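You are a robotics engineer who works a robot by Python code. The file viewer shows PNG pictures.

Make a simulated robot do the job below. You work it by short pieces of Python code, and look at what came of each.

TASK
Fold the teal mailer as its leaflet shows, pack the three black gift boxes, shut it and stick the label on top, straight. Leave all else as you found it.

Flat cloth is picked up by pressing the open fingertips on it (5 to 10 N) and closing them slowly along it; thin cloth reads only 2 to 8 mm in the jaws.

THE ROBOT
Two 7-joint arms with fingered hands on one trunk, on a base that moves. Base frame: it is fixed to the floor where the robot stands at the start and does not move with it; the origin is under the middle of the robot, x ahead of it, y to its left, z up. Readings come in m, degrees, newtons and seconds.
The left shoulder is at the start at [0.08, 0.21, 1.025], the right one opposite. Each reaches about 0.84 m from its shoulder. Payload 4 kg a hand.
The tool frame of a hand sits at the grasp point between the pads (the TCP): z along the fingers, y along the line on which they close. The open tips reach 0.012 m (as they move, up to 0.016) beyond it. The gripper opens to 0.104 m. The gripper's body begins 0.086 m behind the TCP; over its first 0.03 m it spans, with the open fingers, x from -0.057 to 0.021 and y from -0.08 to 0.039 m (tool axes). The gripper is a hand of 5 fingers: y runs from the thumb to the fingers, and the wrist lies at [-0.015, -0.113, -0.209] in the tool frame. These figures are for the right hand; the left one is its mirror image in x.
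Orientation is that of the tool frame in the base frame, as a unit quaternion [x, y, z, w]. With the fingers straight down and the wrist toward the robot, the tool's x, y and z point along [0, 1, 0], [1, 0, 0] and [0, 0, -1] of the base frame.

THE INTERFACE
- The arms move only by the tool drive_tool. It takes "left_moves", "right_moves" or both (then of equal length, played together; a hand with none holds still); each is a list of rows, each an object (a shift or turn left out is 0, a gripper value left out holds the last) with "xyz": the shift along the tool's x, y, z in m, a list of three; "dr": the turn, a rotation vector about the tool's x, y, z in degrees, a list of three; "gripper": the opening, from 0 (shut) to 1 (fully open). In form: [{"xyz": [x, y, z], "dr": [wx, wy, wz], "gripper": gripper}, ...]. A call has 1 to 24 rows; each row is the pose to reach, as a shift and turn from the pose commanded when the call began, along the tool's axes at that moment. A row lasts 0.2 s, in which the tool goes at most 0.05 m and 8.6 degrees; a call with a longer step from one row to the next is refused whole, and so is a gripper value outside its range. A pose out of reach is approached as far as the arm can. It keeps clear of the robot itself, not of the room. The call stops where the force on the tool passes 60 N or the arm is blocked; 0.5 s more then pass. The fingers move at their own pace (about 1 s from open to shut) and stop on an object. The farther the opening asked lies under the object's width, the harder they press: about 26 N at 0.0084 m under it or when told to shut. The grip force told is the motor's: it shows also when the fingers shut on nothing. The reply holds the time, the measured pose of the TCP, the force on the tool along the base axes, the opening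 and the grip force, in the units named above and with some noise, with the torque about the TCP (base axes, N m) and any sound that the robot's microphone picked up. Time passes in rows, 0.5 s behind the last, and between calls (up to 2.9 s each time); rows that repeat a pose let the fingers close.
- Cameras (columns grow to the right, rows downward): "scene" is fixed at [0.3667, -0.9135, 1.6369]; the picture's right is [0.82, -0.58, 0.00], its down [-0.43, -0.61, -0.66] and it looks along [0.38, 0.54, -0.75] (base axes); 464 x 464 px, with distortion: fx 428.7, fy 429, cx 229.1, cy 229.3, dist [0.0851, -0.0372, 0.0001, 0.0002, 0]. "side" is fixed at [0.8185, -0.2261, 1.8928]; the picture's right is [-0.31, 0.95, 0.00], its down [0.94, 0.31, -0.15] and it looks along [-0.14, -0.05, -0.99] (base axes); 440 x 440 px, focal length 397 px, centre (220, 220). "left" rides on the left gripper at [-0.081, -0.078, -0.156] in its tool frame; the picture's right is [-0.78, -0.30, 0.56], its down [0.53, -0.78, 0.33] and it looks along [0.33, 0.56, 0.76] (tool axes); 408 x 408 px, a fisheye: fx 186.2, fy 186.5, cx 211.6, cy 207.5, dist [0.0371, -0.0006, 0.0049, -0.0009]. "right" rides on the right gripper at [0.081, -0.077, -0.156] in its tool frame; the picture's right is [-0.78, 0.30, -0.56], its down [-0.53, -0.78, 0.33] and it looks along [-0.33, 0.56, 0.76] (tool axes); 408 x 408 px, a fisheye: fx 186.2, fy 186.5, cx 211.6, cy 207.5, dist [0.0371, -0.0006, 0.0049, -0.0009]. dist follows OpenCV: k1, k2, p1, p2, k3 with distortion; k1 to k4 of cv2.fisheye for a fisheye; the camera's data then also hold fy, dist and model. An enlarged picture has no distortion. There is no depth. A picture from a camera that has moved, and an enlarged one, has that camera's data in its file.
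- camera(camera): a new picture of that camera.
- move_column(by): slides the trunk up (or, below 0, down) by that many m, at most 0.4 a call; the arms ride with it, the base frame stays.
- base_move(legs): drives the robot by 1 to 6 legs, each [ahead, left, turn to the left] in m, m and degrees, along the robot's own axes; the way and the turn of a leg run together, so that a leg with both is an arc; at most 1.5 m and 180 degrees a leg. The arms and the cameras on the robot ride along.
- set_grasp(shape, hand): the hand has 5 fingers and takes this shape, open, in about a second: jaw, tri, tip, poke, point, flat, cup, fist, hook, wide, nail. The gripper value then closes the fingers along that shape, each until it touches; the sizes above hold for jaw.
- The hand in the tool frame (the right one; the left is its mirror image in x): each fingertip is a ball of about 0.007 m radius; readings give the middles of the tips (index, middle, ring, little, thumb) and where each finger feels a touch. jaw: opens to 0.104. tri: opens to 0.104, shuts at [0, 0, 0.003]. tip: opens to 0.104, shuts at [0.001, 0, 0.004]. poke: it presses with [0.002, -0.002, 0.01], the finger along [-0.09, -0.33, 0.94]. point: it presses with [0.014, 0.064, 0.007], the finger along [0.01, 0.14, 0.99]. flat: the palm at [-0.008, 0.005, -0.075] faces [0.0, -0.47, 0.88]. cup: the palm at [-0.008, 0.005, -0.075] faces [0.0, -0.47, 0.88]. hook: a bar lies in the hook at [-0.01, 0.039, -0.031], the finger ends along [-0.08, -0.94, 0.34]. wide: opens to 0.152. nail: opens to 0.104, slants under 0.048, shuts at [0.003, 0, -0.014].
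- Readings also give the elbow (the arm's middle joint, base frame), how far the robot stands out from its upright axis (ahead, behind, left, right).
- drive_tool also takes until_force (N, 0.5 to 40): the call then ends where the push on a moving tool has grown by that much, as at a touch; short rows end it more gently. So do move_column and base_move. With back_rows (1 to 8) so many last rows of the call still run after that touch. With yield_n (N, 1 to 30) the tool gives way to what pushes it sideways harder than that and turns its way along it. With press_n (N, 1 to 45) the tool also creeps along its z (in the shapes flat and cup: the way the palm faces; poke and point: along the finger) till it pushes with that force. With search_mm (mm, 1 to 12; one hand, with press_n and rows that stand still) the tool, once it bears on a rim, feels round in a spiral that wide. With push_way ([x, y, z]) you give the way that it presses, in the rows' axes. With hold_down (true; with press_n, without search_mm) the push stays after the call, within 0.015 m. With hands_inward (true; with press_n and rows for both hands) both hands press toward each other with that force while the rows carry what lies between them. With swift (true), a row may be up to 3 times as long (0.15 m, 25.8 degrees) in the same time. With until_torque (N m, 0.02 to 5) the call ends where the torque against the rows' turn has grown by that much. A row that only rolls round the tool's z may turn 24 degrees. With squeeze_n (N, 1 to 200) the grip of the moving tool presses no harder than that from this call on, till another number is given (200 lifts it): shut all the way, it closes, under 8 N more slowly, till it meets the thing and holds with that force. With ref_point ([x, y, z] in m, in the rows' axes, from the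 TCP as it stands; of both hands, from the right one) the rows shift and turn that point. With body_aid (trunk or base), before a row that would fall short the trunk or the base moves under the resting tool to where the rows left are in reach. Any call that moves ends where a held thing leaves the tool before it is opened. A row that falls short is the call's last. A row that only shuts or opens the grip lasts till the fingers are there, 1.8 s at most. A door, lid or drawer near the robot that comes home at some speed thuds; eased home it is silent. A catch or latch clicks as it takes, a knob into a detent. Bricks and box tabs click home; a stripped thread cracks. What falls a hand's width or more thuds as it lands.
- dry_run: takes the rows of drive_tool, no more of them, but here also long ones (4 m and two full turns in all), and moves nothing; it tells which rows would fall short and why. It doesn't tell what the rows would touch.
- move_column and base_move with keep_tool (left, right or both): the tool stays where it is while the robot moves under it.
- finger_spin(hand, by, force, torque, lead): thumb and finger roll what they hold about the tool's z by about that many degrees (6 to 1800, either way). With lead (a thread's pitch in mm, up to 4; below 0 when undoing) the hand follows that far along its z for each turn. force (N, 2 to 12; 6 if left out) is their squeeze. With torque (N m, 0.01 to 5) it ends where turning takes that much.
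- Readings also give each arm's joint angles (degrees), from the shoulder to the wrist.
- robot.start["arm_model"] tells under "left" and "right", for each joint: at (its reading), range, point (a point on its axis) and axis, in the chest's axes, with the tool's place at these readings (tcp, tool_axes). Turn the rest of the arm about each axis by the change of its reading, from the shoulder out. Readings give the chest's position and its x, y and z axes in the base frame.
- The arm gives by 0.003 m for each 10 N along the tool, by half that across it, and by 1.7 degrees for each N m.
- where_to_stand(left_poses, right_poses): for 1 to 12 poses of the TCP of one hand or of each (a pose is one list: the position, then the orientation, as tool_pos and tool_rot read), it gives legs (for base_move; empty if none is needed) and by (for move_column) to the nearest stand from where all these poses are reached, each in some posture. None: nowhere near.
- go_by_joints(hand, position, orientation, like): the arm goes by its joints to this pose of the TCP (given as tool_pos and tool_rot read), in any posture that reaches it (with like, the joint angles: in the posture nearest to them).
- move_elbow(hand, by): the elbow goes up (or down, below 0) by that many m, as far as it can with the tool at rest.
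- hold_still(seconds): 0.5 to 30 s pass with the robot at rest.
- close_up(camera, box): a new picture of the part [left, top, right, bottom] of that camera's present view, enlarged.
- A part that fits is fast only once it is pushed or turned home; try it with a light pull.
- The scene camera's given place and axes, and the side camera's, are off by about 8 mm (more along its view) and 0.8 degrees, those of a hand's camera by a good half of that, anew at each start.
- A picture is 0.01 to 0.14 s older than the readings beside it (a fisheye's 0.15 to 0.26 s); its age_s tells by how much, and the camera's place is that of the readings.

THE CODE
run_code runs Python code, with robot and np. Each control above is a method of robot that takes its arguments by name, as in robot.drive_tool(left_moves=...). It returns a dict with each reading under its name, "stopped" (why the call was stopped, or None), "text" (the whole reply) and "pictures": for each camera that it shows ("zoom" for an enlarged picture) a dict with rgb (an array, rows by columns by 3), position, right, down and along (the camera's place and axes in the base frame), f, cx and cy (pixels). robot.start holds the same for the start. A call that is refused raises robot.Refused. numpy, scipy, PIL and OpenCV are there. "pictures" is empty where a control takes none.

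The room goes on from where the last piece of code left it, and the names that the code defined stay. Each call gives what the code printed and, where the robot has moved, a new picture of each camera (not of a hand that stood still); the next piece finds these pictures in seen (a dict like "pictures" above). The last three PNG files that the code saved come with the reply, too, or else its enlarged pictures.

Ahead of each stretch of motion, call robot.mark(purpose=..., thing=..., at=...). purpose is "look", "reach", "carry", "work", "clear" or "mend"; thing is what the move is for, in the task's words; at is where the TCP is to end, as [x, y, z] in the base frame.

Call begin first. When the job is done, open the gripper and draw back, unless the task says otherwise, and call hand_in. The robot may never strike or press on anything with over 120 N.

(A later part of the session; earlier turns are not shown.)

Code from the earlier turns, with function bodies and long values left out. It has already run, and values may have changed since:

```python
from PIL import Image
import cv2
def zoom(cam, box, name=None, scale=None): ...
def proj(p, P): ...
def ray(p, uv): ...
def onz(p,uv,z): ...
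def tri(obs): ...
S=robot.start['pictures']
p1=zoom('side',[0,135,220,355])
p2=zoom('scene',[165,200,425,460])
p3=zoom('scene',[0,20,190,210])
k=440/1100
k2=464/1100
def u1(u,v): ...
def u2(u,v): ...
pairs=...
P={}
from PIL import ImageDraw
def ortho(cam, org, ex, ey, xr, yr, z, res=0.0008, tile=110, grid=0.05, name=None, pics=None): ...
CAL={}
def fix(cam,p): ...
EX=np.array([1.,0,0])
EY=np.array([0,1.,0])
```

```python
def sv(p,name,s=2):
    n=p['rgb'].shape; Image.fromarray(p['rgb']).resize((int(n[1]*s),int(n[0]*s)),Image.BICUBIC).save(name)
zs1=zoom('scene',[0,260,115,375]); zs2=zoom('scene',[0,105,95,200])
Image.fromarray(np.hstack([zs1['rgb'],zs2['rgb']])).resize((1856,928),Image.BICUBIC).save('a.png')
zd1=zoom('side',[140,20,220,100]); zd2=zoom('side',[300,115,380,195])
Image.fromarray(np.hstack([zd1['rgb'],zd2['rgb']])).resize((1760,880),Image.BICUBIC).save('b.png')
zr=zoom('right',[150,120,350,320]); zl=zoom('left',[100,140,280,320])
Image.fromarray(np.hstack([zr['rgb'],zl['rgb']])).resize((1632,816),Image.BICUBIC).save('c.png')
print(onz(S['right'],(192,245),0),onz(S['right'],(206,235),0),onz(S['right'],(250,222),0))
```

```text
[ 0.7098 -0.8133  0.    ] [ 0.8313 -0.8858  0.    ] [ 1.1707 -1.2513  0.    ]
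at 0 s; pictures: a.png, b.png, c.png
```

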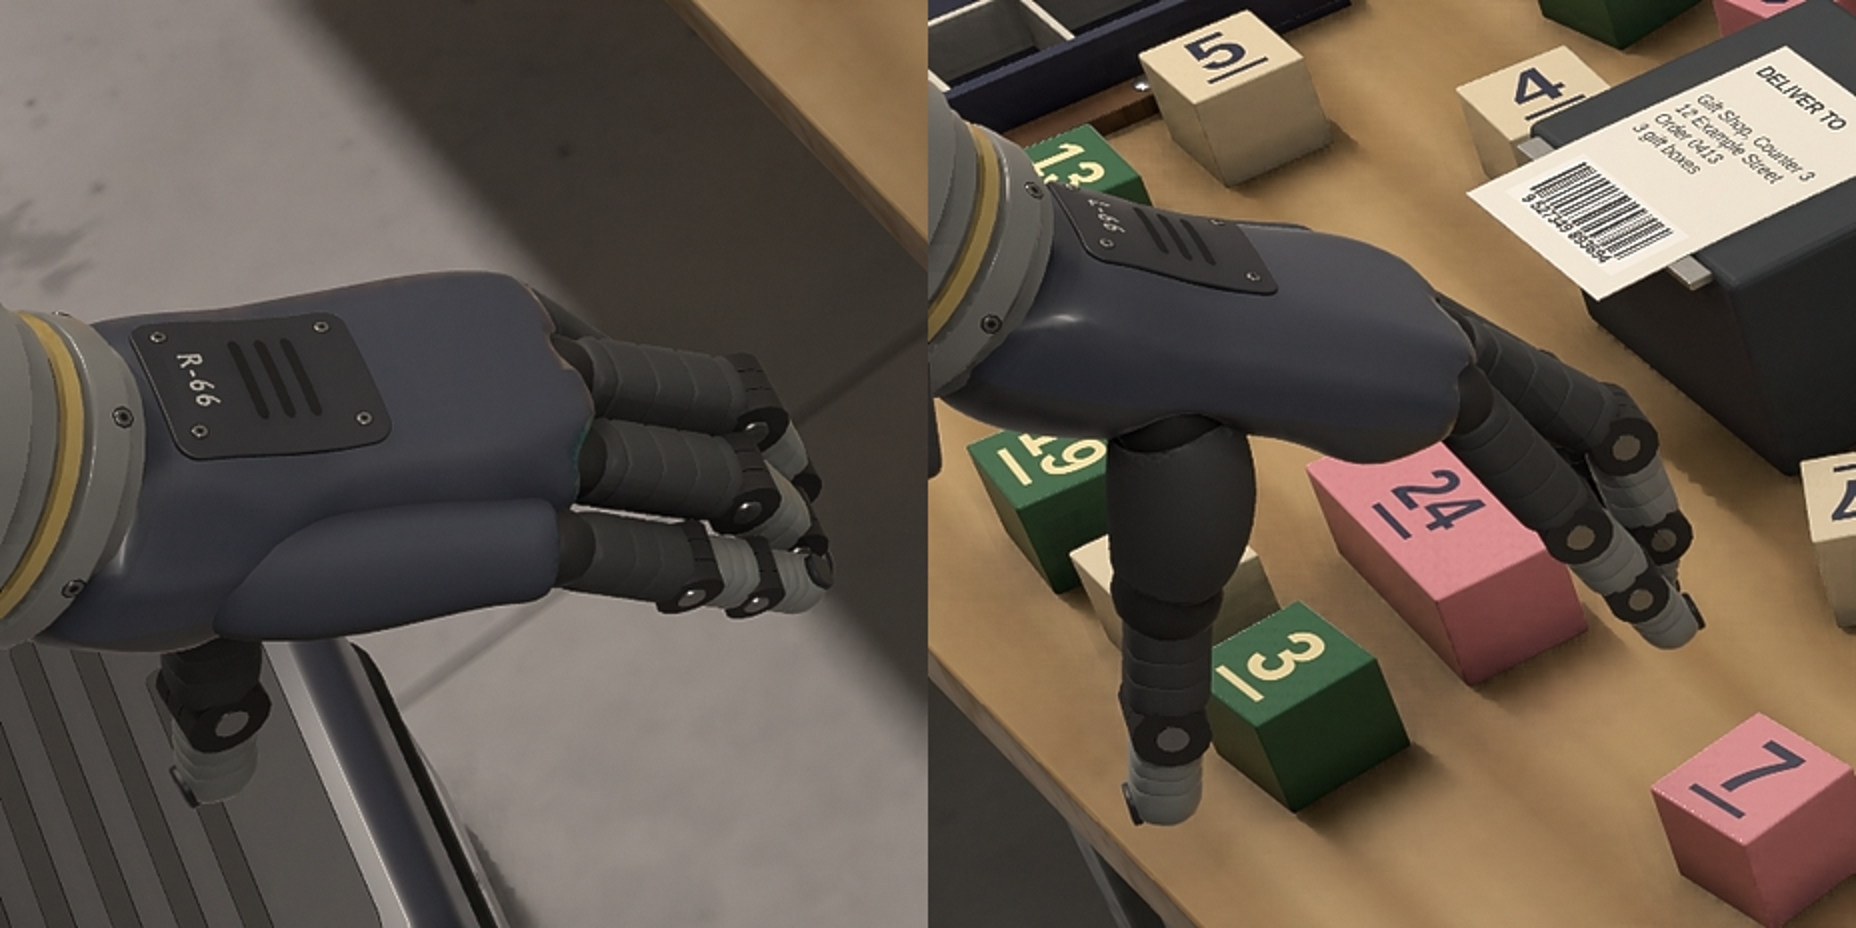

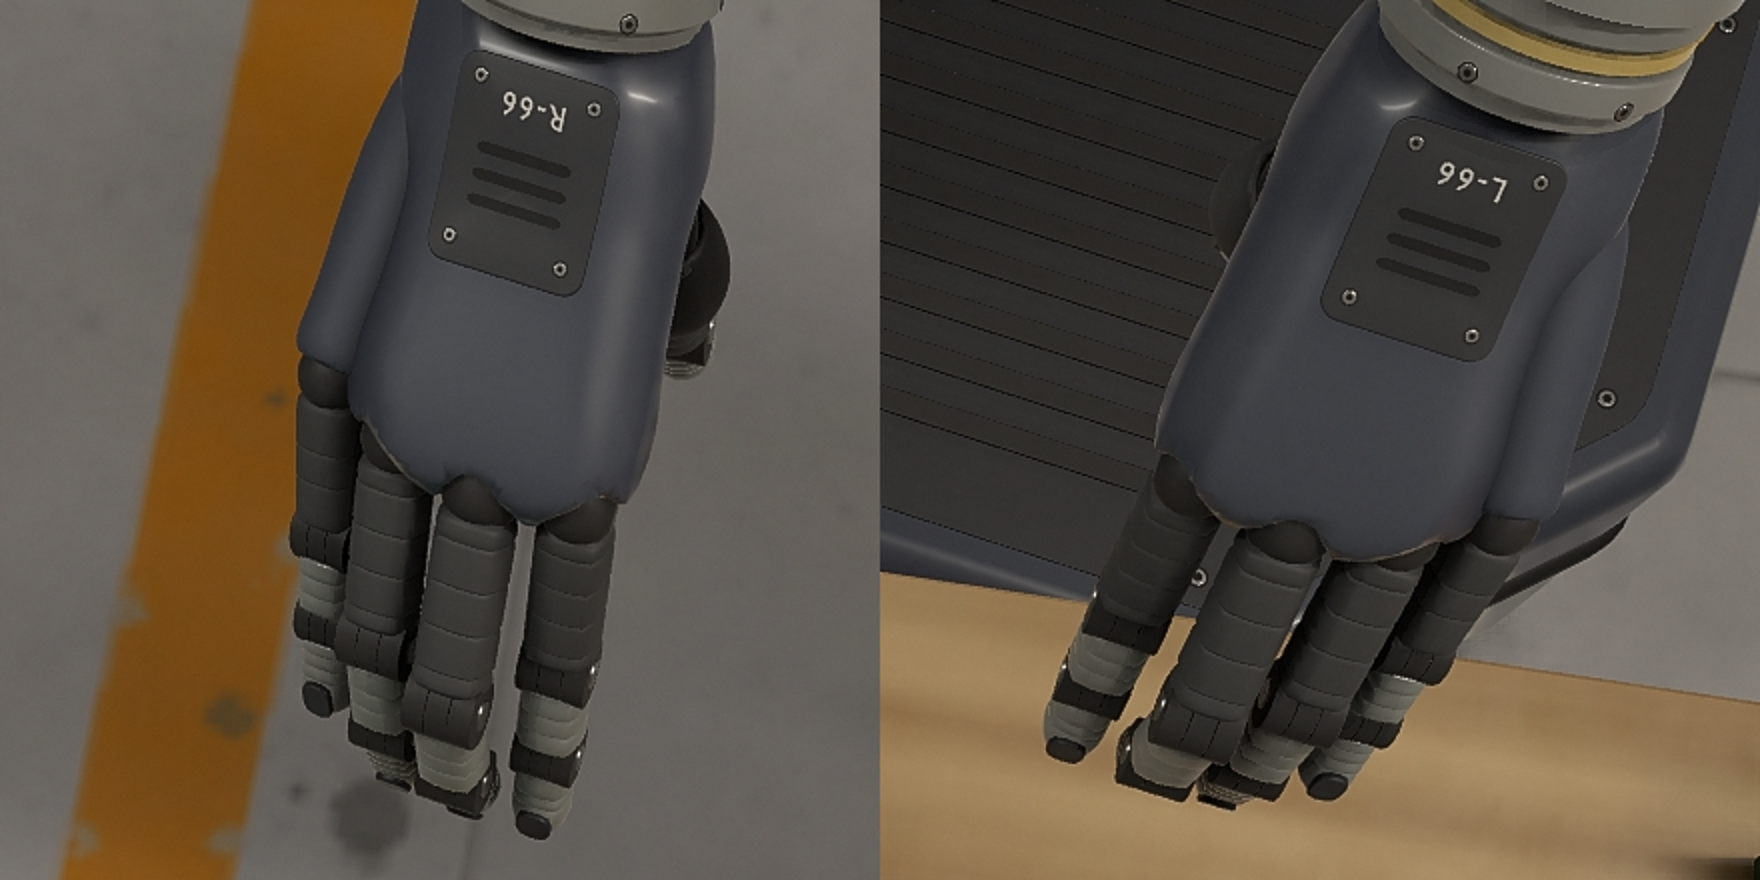

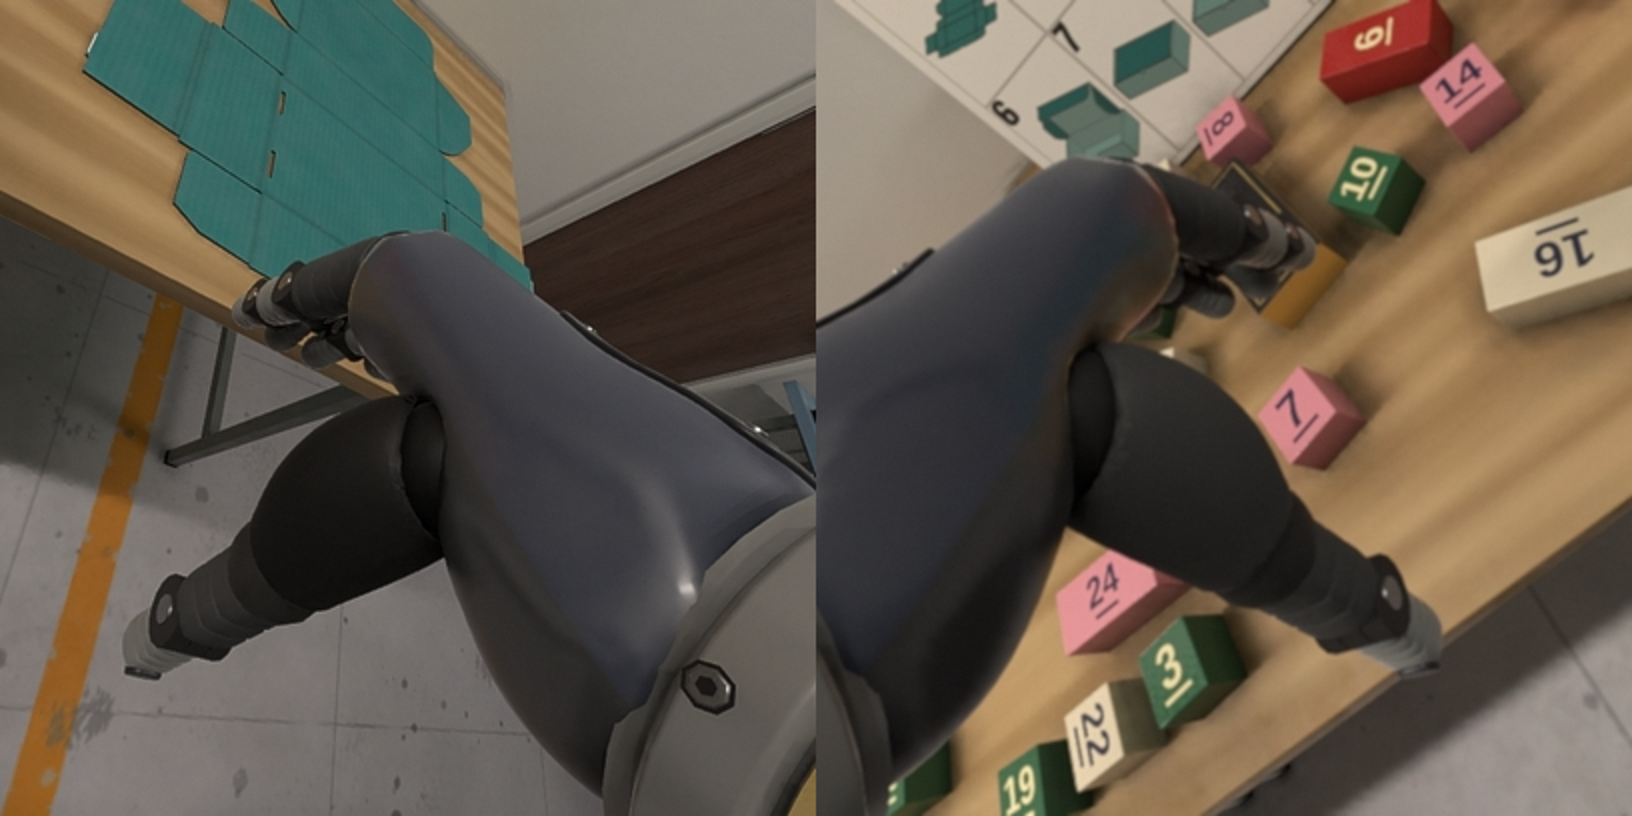

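```python
from scipy.spatial.transform import Rotation as Rot, Slerp
from scipy.optimize import least_squares
st=dict(robot.start)
def pose(h,s=None):
    s=s or st
    return np.array(s[h+'_tool_pos']), Rot.from_quat(s[h+'_tool_rot']).as_matrix()
def tips(h,s=None):
    s=s or st
    p,Rm=pose(h,s); return p+np.array(s[h+'_fingertips'])@Rm.T
def over(p,pts,s=2,r=0.007,col=(255,0,0)):
    n=p['rgb'].shape; I=Image.fromarray(p['rgb']).resize((int(n[1]*s),int(n[0]*s)),Image.BICUBIC); d=ImageDraw.Draw(I)
    for X in pts:
        u,v=(proj(p,X)[0]+.5)*s-.5; rr=r*p['f']*s/((X-p['position'])@p['along'])
        d.ellipse([u-rr,v-rr,u+rr,v+rr],outline=col)
    return np.array(I)
T=np.vstack([tips('left'),tips('right')])
Image.fromarray(np.hstack([over(zs1,T),over(zs2,T)])).save('a.png')
Image.fromarray(np.hstack([over(zd1,T),over(zd2,T)])).save('b.png')
Image.fromarray(np.hstack([over(zr,tips('right')),over(zl,tips('left'))])).save('c.png')
for z,h in ((zs1,'right'),(zs2,'left'),(zd1,'right'),(zd2,'left'),(zr,'right'),(zl,'left')):
    print(h,np.round((proj(z,tips(h))+.5)*2-.5).tolist())
print(robot.start['text'])
```

```text
right [[731.0, 446.0], [765.0, 502.0], [788.0, 545.0], [794.0, 559.0], [216.0, 738.0]]
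left [[721.0, 584.0], [698.0, 552.0], [672.0, 499.0], [615.0, 412.0], [218.0, 763.0]]
right [[565.0, 815.0], [497.0, 800.0], [428.0, 766.0], [358.0, 703.0], [706.0, 359.0]]
left [[235.0, 726.0], [306.0, 751.0], [387.0, 777.0], [482.0, 762.0], [411.0, 237.0]]
right [[254.0, 314.0], [282.0, 337.0], [320.0, 354.0], [379.0, 362.0], [157.0, 630.0]]
left [[487.0, 249.0], [453.0, 277.0], [407.0, 296.0], [338.0, 310.0], [601.0, 639.0]]
time: 0.0
left_tool_pos: [0.4623, -0.0655, 0.9806]
left_tool_rot: [0.707, 0.707, 0.0, -0.001]
left_force: [-0.7, 0.1, 0.1]
left_ft_torque: [0.01, -0.02, 0.0]
left_opening: 0.1036
left_finger_force: 0.0
left_shape: jaw
left_fingertips: [[-0.0053, 0.0586, 0.0026], [0.011, 0.0589, 0.0041], [0.0282, 0.0604, -0.0001], [0.0426, 0.0569, -0.0185], [0.0011, -0.0592, 0.0027]]
left_joint angles: [-59.2, 72.8, 20.2, 87.5, -52.5, -115.3, 6.2]
left_elbow: [0.2188, -0.0352, 0.918]
right_tool_pos: [0.3358, -0.4465, 0.9482]
right_tool_rot: [0.707, 0.707, -0.001, -0.001]
right_force: [0.3, -0.3, -1.2]
right_ft_torque: [-0.02, 0.02, 0.0]
right_opening: 0.1036
right_finger_force: 0.0
right_shape: jaw
right_fingertips: [[0.005, 0.0586, 0.0033], [-0.0114, 0.0591, 0.0051], [-0.0278, 0.0587, -0.0007], [-0.0431, 0.0575, -0.0187], [0.0006, -0.0584, 0.0015]]
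right_joint angles: [86.7, 66.8, -29.4, 109.0, 75.9, -115.3, 0.0]
right_elbow: [0.0853, -0.4813, 0.891]
trunk travel left (down, up): [-0.4, 0.44]
robot x, y, heading: [0.001, -0.0012, 0.1]
stands out: [0.538, 0.27, 0.296, 0.546]
chest position: [0.0014, -0.002, 1.024]
chest axes: [[1.0, 0.0, -0.0018], [0.0, 1.0, 0.0021], [0.0018, -0.0021, 1.0]]
at 0 s; pictures: a.png, b.png, c.png
```

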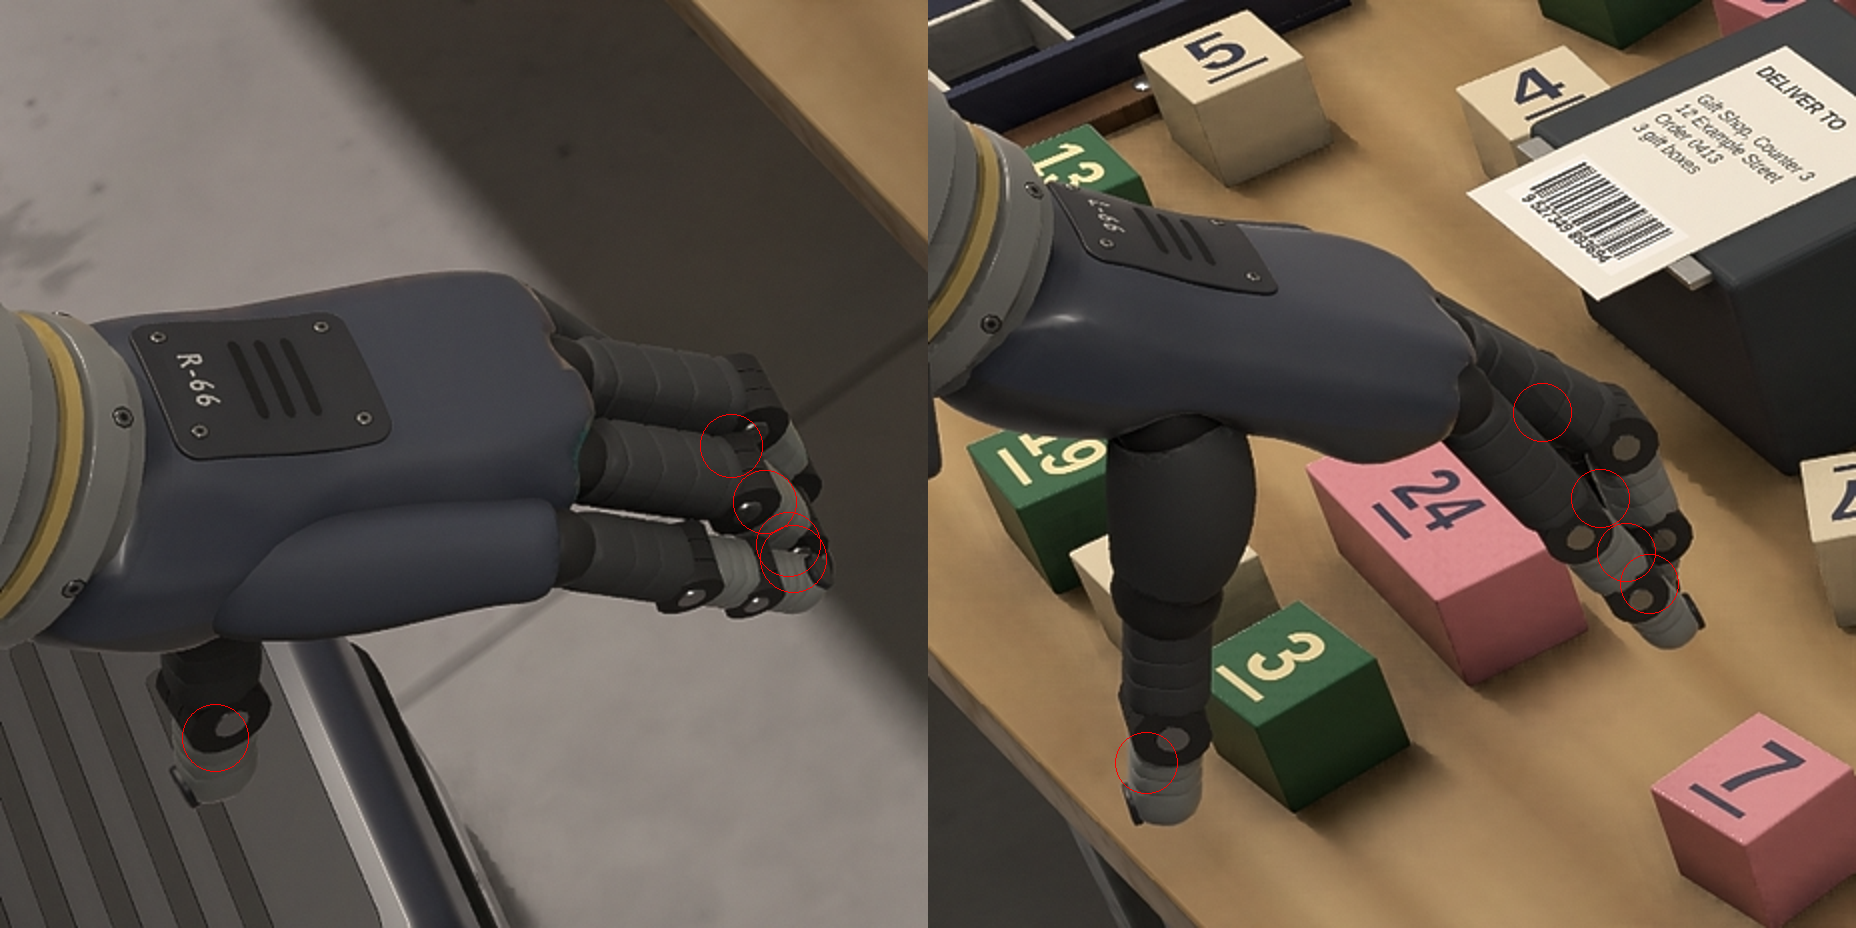

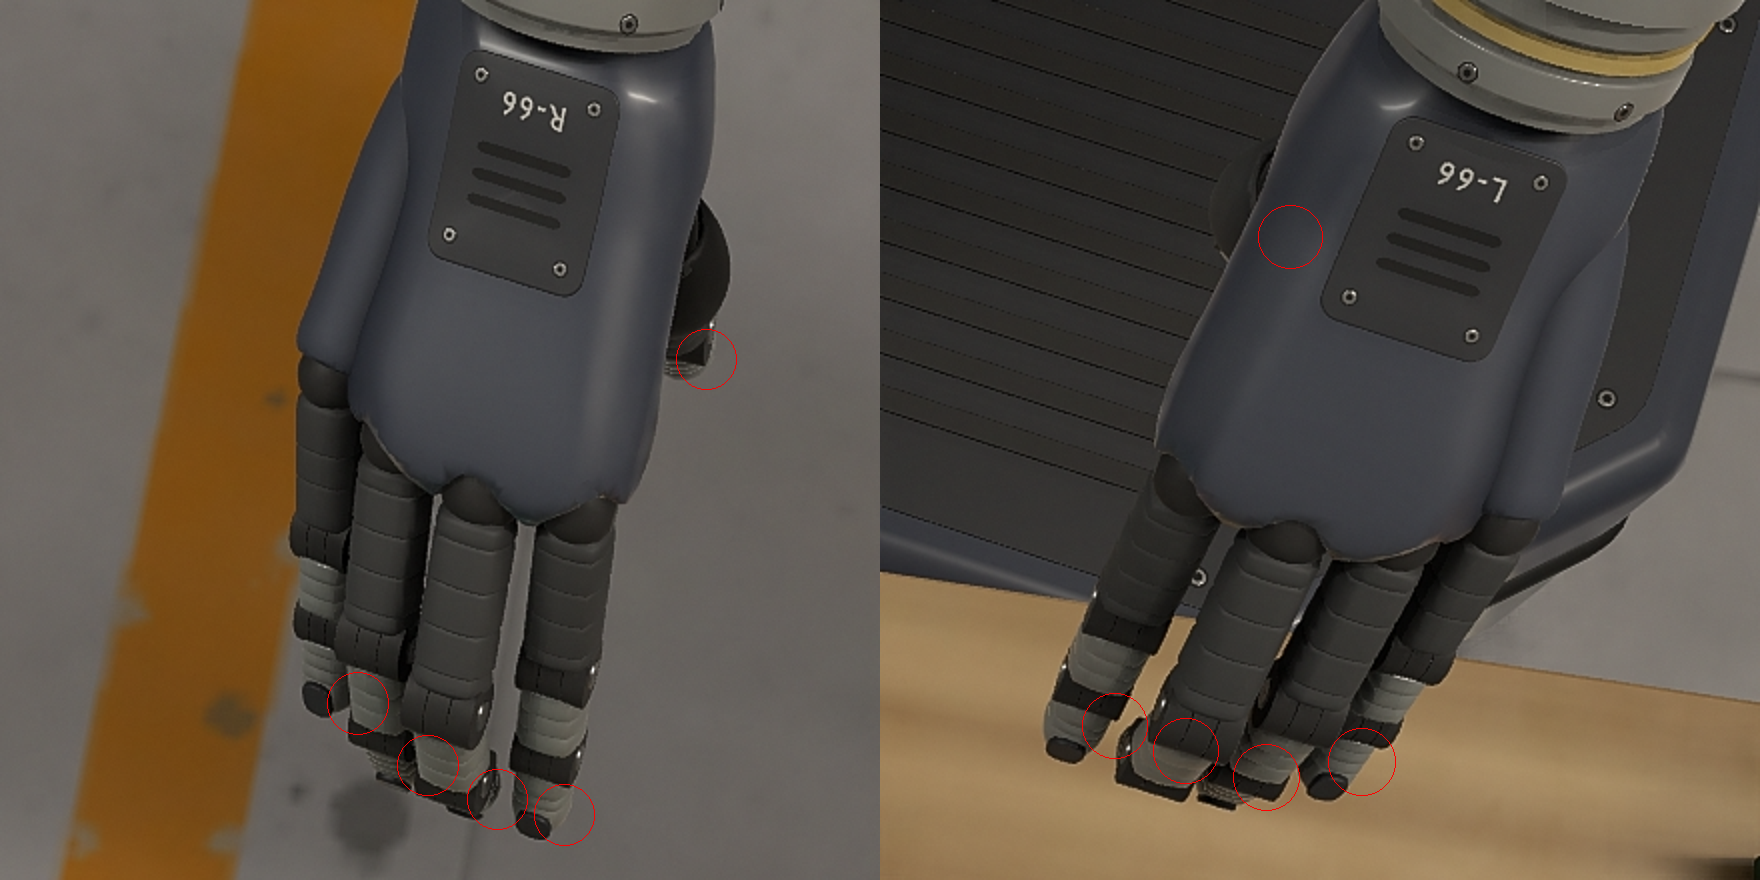

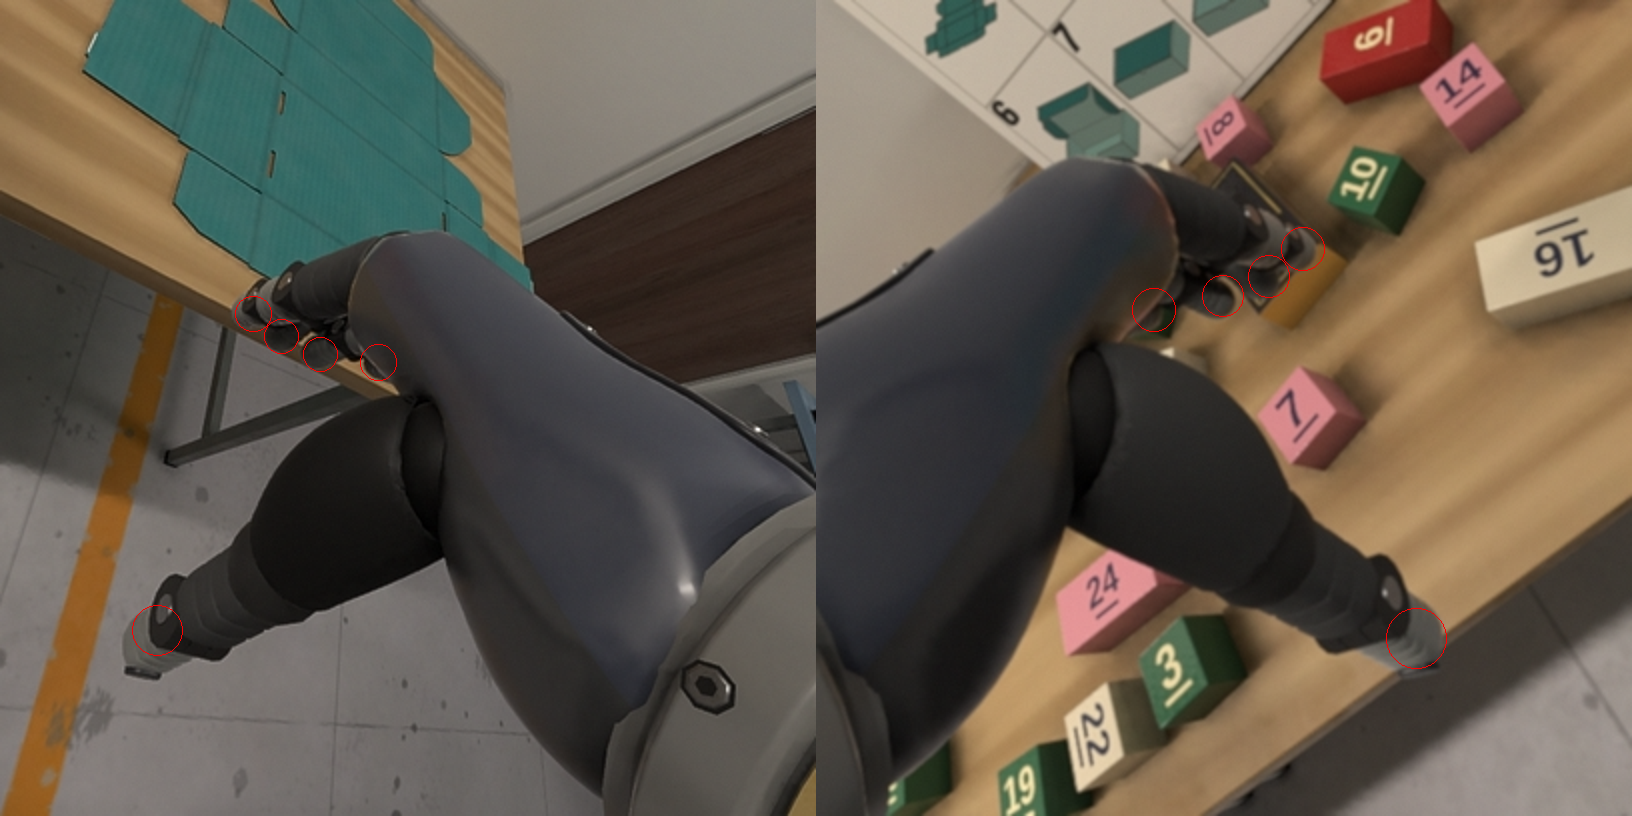

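```python
def uz(u,v,s=2): return ((u+.5)/s-.5,(v+.5)/s-.5)
s0=dict(robot.start)
OBS_fix=[] # (cam,pic,uv,X,sigma m)
tl,tr=tips('left',s0),tips('right',s0)
for cam,z,uv,X in [('scene',zs1,(800,578),tr[3]),('scene',zs1,(214,768),tr[4]),('scene',zs2,(744,618),tl[0]),('scene',zs2,(239,793),tl[4]),
   ('side',zd1,(540,808),tr[0]),('side',zd1,(327,692),tr[3]),('side',zd1,(682,352),tr[4]),('side',zd2,(193,730),tl[0]),('side',zd2,(453,765),tl[3])]:
    OBS_fix.append((cam,z,uz(*uv),X,0.0015))
OBS_scr=[] # cam,pic,uv,hand,state,idx   idx: 0 wrist-thumb,1 wrist-little,2 finger-thumb,3 finger-little
for cam,z,h,l in [('scene',zs1,'right',[(157,337),(199,431),(321,327),(364,418)]),('side',zd1,'right',[(594,108),(481,74),(560,269),(449,234)]),
   ('side',zd2,'left',[(536,142),(661,183),(469,296),(592,335)]),('scene',zs2,'left',[(178,243),None,(324,276),(289,222)])]:
    for i,uv in enumerate(l):
        if uv: OBS_scr.append((cam,z,uz(*uv),h,pose(h,s0),i))
sym=[('FL','FR'),('BL','BR'),('FWL','FWR'),('IL_f','IR_f'),('LidL','LidR'),('flapL','flapR'),('HL','HR'),('OL_f','OR_f'),('OL_b','OR_b'),('IL_b',None)]
ZT=[0.802,0.01]
def camfix(p,x):
    Rm=Rot.from_rotvec(x[:3]).as_matrix(); q=dict(p); q['position']=p['position']+x[3:6]
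    for k_ in ('right','down','along'): q[k_]=Rm@p[k_]
    return q
def rerr(p,uv,X):
    return (proj(p,X)[0]-np.array(uv))*((X-p['position'])@p['along'])/p['f']
def resid(x):
    c={'scene':x[0:6],'side':x[6:12]}; bx,by,yaw,bz=x[12:16]; scr=x[16:28].reshape(4,3); d=x[28:].reshape(-1,2)
    r=[x[0:3]/np.radians(0.6),x[3:6]/0.008,x[6:9]/np.radians(0.6),x[9:12]/0.008,[(bz-ZT[0])/ZT[1]],[(d[0,0]+d[1,0])/1e-4]]
    for cam,z,uv,X,sg in OBS_fix: r.append(rerr(camfix(z,c[cam]),uv,X)/sg)
    for cam,z,uv,h,(p,Rm),i in OBS_scr:
        X=p+Rm@(scr[i]*([1,1,1] if h=='right' else [-1,1,1])); r.append(rerr(camfix(z,c[cam]),uv,X)/0.001)
    ex=np.array([np.cos(yaw),np.sin(yaw),0]); ey=np.array([-np.sin(yaw),np.cos(yaw),0])
    for j,(a,b) in enumerate(sym):
        for n,sg in ((a,1),(b,-1)):
            if n is None: continue
            X=np.array([bx,by,bz])+ex*d[j,0]+ey*d[j,1]*sg
            r.append(rerr(camfix(p1,c['side']),u1(*pairs[n][0]),X)/0.001); r.append(rerr(camfix(p2,c['scene']),u2(*pairs[n][1]),X)/0.001)
    return np.concatenate(r)
ex=np.array([np.cos(.16),np.sin(.16),0]); ey=np.array([-np.sin(.16),np.cos(.16),0]); c0=np.array([.719,-.595,.802])
x0=np.concatenate([np.zeros(12),[.719,-.595,.16,.802],np.tile([-.01,-.02,-.13],4),np.array([[(P[a]-c0)@ex,(P[a]-c0)@ey] for a,b in sym]).ravel()])
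def calibrate():
    global x0
    sol=least_squares(resid,x0,loss='soft_l1'); x=sol.x; x0=x
    CAL['scene']=(Rot.from_rotvec(x[0:3]).as_matrix(),x[3:6]); CAL['side']=(Rot.from_rotvec(x[6:9]).as_matrix(),x[9:12])
    sd=np.sqrt(np.diag(np.linalg.inv(sol.jac.T@sol.jac)))
    print('rms',np.sqrt(np.mean(sol.fun**2)),'max',np.abs(sol.fun).max())
    print('scene',np.degrees(x[:3]),x[3:6],'side',np.degrees(x[6:9]),x[9:12]); print('blank',x[12:14],np.degrees(x[14]),x[15],'sd',sd[12:16])
    return x
x=calibrate()
print(x[16:28].reshape(4,3))
for j,(a,b) in enumerate(sym): print(a,x[28:].reshape(-1,2)[j])
```

```text
rms 0.41648899940141293 max 1.3467248499960325
scene [ 0.3202 -0.6022  0.2519] [-0.0042  0.0006  0.0013] side [0.3064 0.1148 0.4102] [-0.0002  0.0048 -0.0015]
blank [ 0.7221 -0.5854] 9.866118124567539 0.8045882107774582 sd [0.0013 0.0011 0.0018 0.0021]
[[-0.0007 -0.0253 -0.1344]
 [-0.025  -0.0251 -0.1344]
 [-0.0008 -0.0006 -0.116 ]
 [-0.025  -0.0006 -0.1158]]
FL [-0.0779  0.1211]
BL [0.0779 0.1209]
FWL [-0.1533  0.1198]
IL_f [-0.0701  0.2828]
LidL [0.3032 0.1121]
flapL [0.2719 0.1802]
HL [0.1557 0.1129]
OL_f [-0.077   0.2014]
OL_b [0.0773 0.2013]
IL_b [0.0706 0.2836]
at 0 s; pictures: none, as the robot has not moved
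```

```python
def frame(yaw): 
    a=np.radians(yaw); return np.array([np.cos(a),np.sin(a),0]),np.array([-np.sin(a),np.cos(a),0])
bx,by,byaw,bz=x[12],x[13],np.degrees(x[14]),x[15]
ex,ey=frame(byaw)
ortho('side',(bx,by),ex,ey,(-0.22,0.46),(-0.32,0.42),bz,res=0.0005,name='a.png',grid=0.05)
ortho('scene',(bx,by),ex,ey,(-0.22,0.46),(-0.32,0.42),bz,res=0.0005,name='b.png',grid=0.05)
```

```text
at 0 s; pictures: a.png, b.png
```

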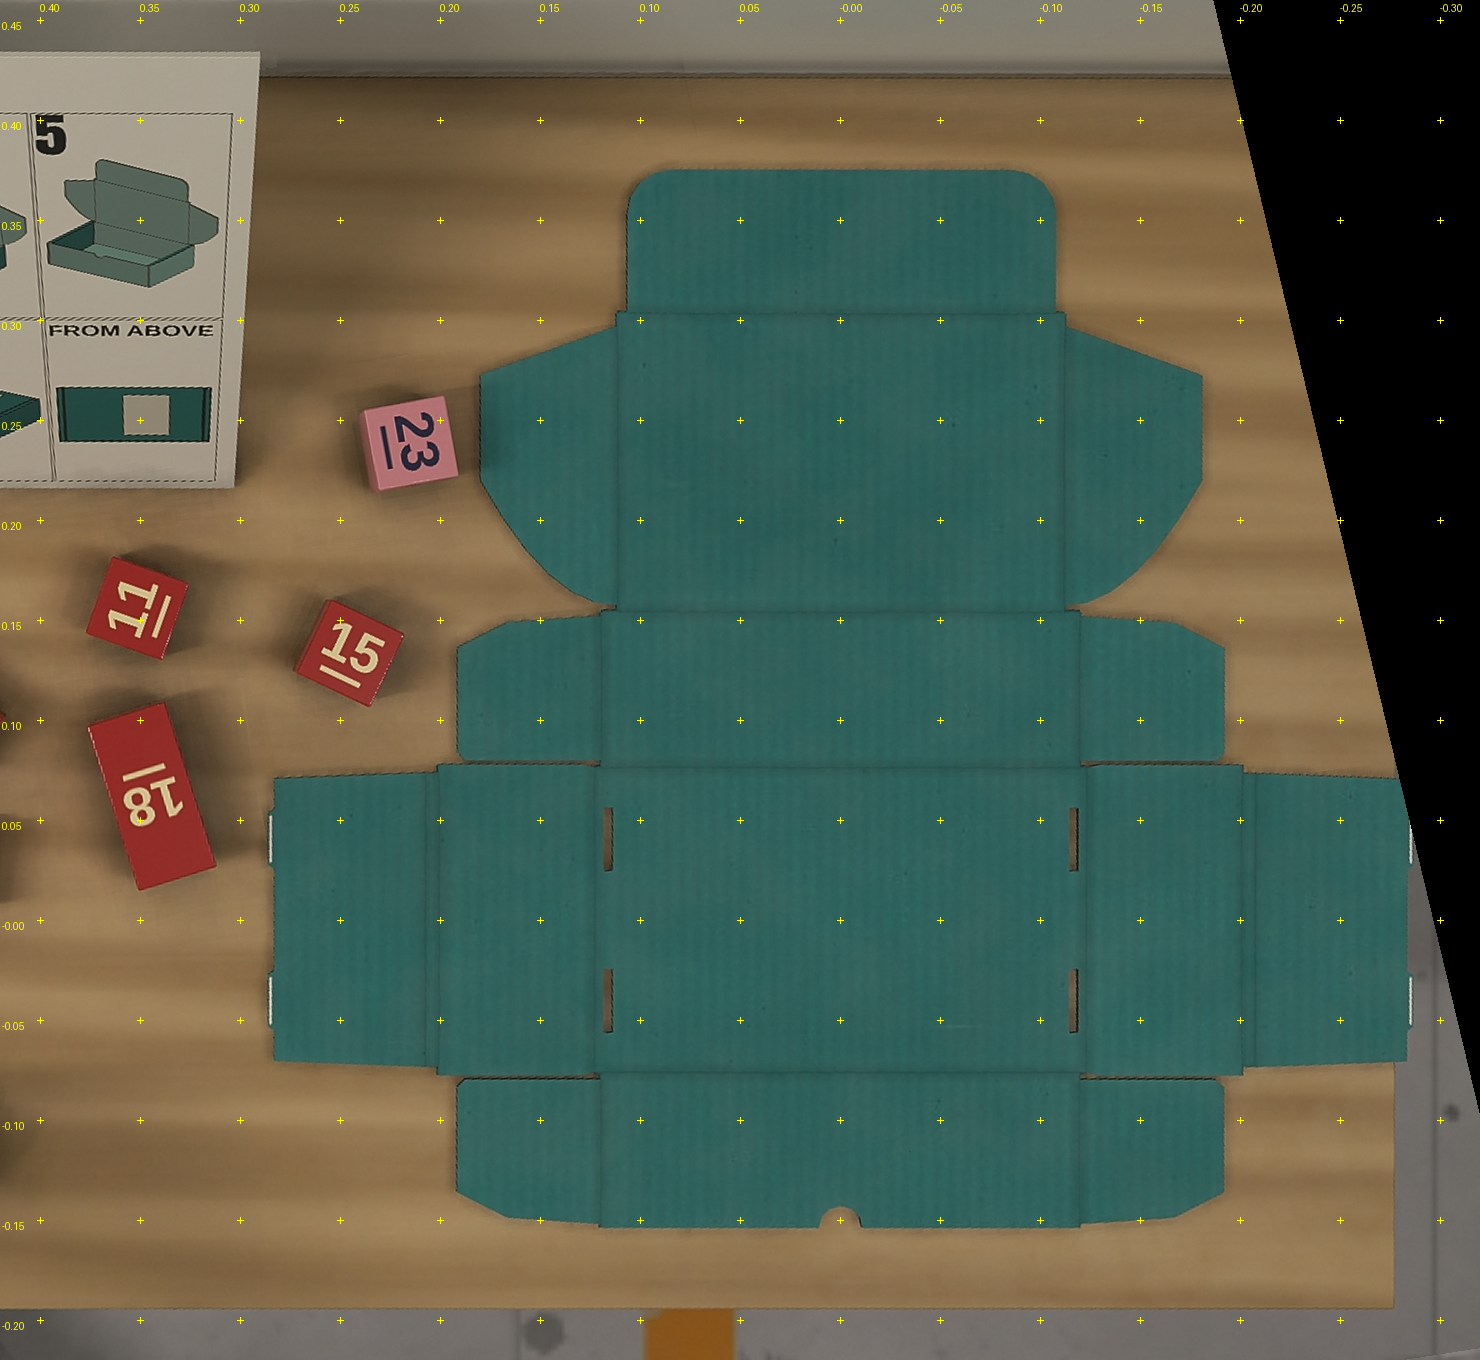

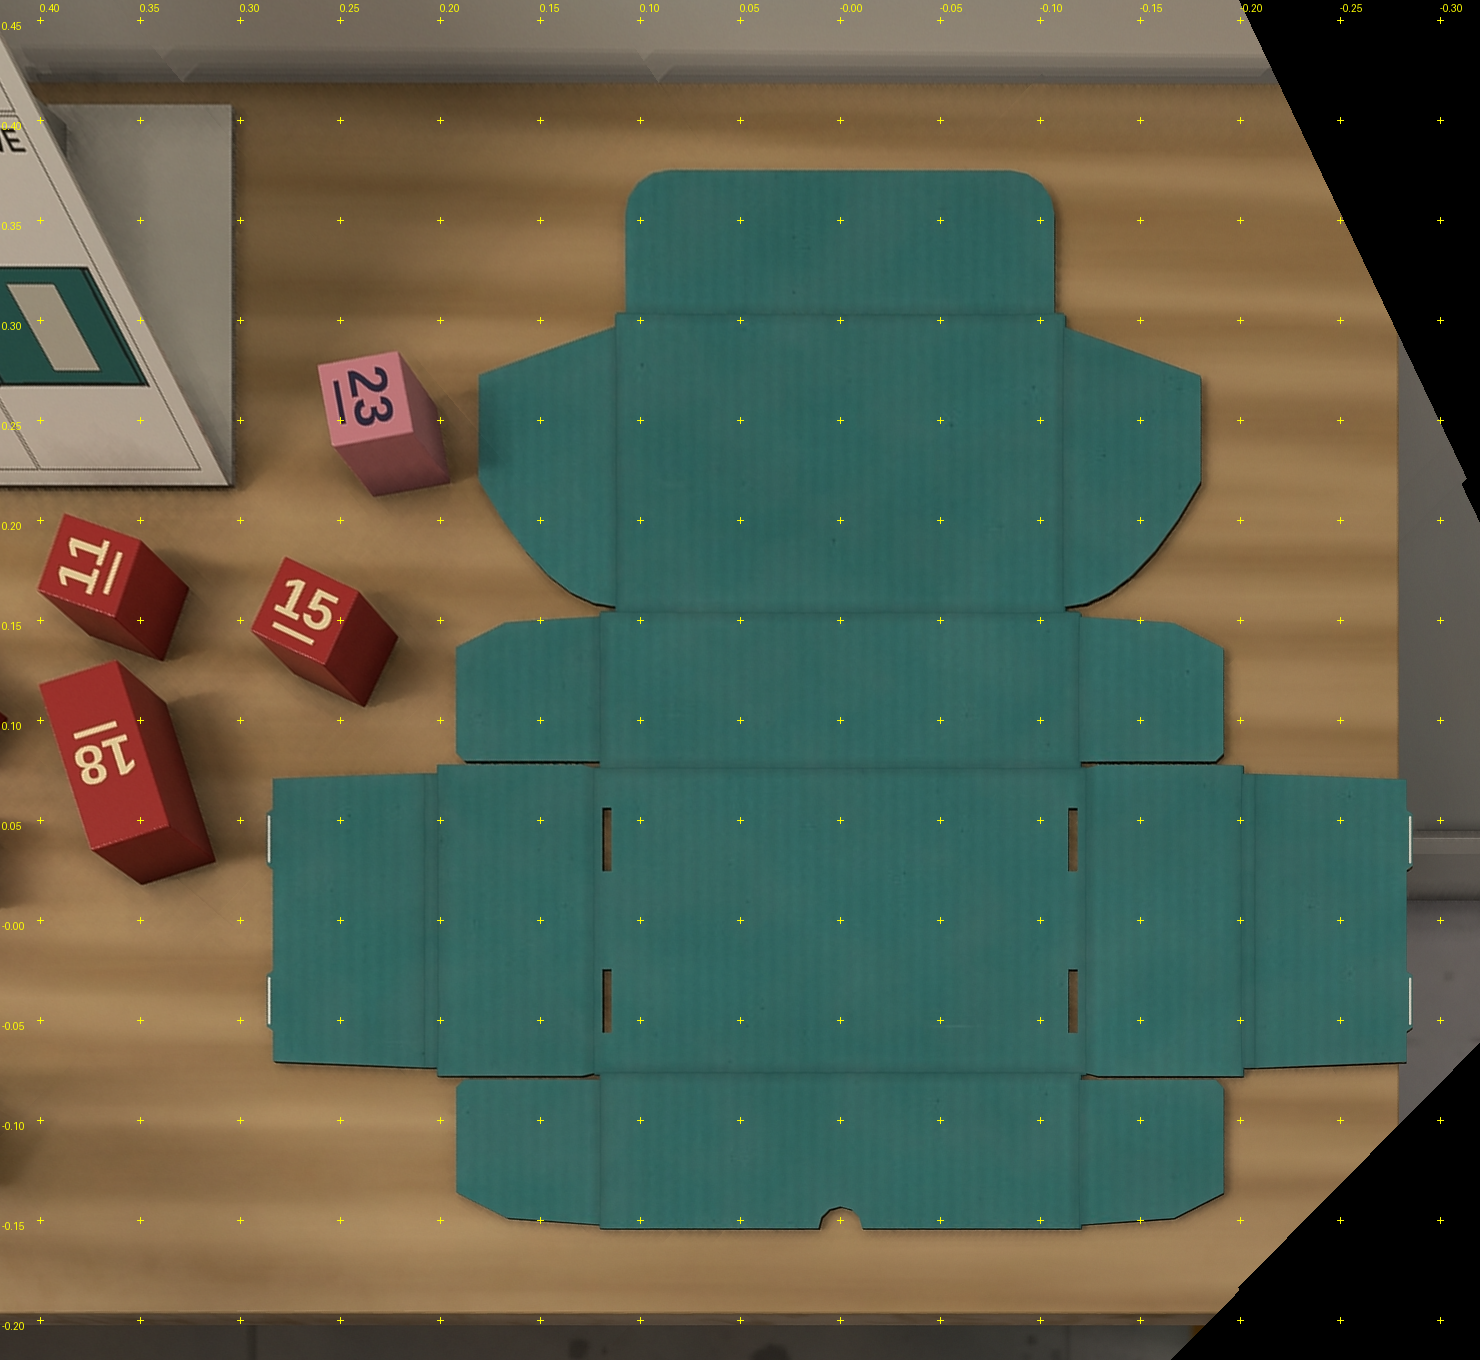

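```python
TO=np.array([bx,by,0.803]); TYAW=byaw
RT=Rot.from_euler('z',TYAW,degrees=True).as_matrix()
def W(p): return TO+np.asarray(p,float)@RT.T
def Tt(p): return (np.asarray(p,float)-TO)@RT
pr=robot.camera(camera='right')['pictures']['right']
sv(pr,'a.png',3)
for uv in [(290,370),(300,362),(335,380),(340,232),(300,195),(200,402),(192,245)]:
    print(uv,Tt(onz(pr,uv,0)))
AM=robot.start['arm_model']
def fk(h,q,full=False):
    m=AM[h]; Rm=np.eye(3); t=np.zeros(3); pts=[]; axs=[]
    for i in range(7):
        a=np.array(m['axis'][i]); a=a/np.linalg.norm(a); p=np.array(m['point'][i])
        pts.append(Rm@p+t); axs.append(Rm@a)
        Ri=Rot.from_rotvec(a*np.radians(q[i]-m['at'][i])).as_matrix()
        t=t+Rm@(p-Ri@p); Rm=Rm@Ri
    P_=Rm@np.array(m['tcp'])+t; R_=Rm@np.array(m['tool_axes']).T
    return (P_,R_,np.array(pts),np.array(axs)) if full else (P_,R_)
R0=np.array([[0,1,0],[1,0,0],[0,0,-1.]]).T
def ori(yaw=0,pitch=0,roll=0):
    # table frame; pitch>0 tilts the fingers toward their own y (forward); roll>0 tilts the fingers to the left of heading
    return Rot.from_euler('z',yaw,degrees=True).as_matrix()@Rot.from_euler('x',roll,degrees=True).as_matrix()@Rot.from_euler('y',-pitch,degrees=True).as_matrix()@R0
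def ik(h,p,Rm,q0,stand,iters=60,w0=0.02):
    # p,Rm in table frame; stand=(X,Y,yawdeg,chest z world)
    Rs=Rot.from_euler('z',stand[2],degrees=True).as_matrix()
    pc=Rs.T@(np.array(p)-np.array([stand[0],stand[1],stand[3]-TO[2]])); Rc=Rs.T@Rm
    rg=np.array(AM[h]['range']); q=np.array(q0,float); mid=rg.mean(1); half=(rg[:,1]-rg[:,0])/2
    for it in range(iters):
        P_,R_,pts,axs=fk(h,q,True)
        e=np.concatenate([pc-P_,0.3*Rot.from_matrix(Rc@R_.T).as_rotvec()])
        J=np.vstack([np.cross(axs,P_-pts).T,0.3*axs.T])
        Ji=J.T@np.linalg.inv(J@J.T+1e-4*np.eye(6))
        g=-w0*((q-mid)/half)**5*3*(it<iters-8)
        dq=Ji@e+(np.eye(7)-Ji@J)@g
        dq*=min(1,0.3/np.abs(dq).max()) if np.abs(dq).max()>0 else 1
        q=np.clip(q+np.degrees(dq),rg[:,0],rg[:,1])
    P_,R_,pts,axs=fk(h,q,True)
    err=np.linalg.norm(pc-P_)+0.3*np.linalg.norm(Rot.from_matrix(Rc@R_.T).as_rotvec())
    el=Rs@pts[3]+np.array([stand[0],stand[1],stand[3]-TO[2]])
    return q,err,el,(half-np.abs(q-mid)).min()
print(ori(0,30,0)[:,2],ori(0,0,30)[:,2])
for h in('left','right'):
    P_,R_,pts,axs=fk(h,AM[h]['at'],True); print(h,pts)
# skeleton points of open jaw (left hand, side + scene + own cam)
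pL,RL=pose('left',s0); pR,RR=pose('right',s0)
def tf(X,h='left'):
    p,Rm=pose(h,s0); v=Rm.T@(X-p); return v*([-1,1,1] if h=='left' else [1,1,1])
for n,a,b in [('idxMCP',(545,400),(302,485)),('idxPIP',(652,538),(208,618)),('idxDIP',(712,600),(180,682)),('midPIP',(698,446),(278,712))]:
    X,res=tri([(fix('scene',zs2),uz(*a)),(fix('side',zd2),uz(*b))]); print(n,tf(X),res)
for n,a in [('thIP',(244,739)),('thMCP',(240,610)),('thbulge',(252,500)),('thbase',(250,430)),('palm_low',(450,460)),('heel',(80,440)),('wristring',(80,290)),('midDIP',(738,538))]:
    d=ray(fix('scene',zs2),uz(*a)); o=fix('scene',zs2)['position']; nx=RL[:,0]; 
    X=o+d*((pL+nx*(-0.008 if n!='midDIP' else 0.003)-o)@nx)/(d@nx); print(n,tf(X))
```

```text
(290, 370) [-1.031  -1.5316 -0.803 ]
(300, 362) [-0.9756 -1.7158 -0.803 ]
(335, 380) [-1.5184 -2.9444 -0.803 ]
(340, 232) [ 1.0621 -3.1957 -0.803 ]
(300, 195) [ 1.1162 -1.6755 -0.803 ]
(200, 402) [-1.1411 -0.5039 -0.803 ]
(192, 245) [-0.0511 -0.2224 -0.803 ]
[ 0.5    0.    -0.866] [ 0.     0.5   -0.866]
left [[ 0.078   0.2123  0.0698]
 [ 0.0781  0.2121 -0.0002]
 [ 0.1222  0.1382 -0.0266]
 [ 0.2163 -0.0331 -0.106 ]
 [ 0.2509 -0.0258 -0.0145]
 [ 0.3443 -0.0452  0.1658]
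 [ 0.3866 -0.0454  0.11  ]]
right [[ 0.078  -0.2077  0.0707]
 [ 0.0781 -0.2079  0.0007]
 [ 0.0829 -0.2905 -0.0346]
 [ 0.0839 -0.4772 -0.133 ]
 [ 0.124  -0.4575 -0.0457]
 [ 0.2185 -0.457   0.1351]
 [ 0.2607 -0.4572  0.0793]]
idxMCP [ 0.013   0.0312 -0.0784] [np.float64(0.0003658976645751903), np.float64(0.00036589766457520754)]
idxPIP [ 0.0148  0.0452 -0.0338] [np.float64(0.002066777419415015), np.float64(0.002066777419415034)]
idxDIP [ 0.0132  0.0532 -0.0107] [np.float64(0.001346131898314242), np.float64(0.001346131898314173)]
midPIP [-0.0026  0.0636 -0.0412] [np.float64(0.0007480800398442614), np.float64(0.0007480800398441551)]
thIP [ 0.008  -0.0539 -0.0178]
thMCP [ 0.008  -0.0437 -0.0504]
thbulge [ 0.008  -0.0324 -0.0758]
thbase [ 0.008  -0.0273 -0.0923]
palm_low [ 0.008   0.0088 -0.0684]
heel [ 0.008  -0.059  -0.1035]
wristring [ 0.008  -0.047  -0.1364]
midDIP [-0.003   0.0652 -0.0132]
at 0 s; pictures: a.png
```

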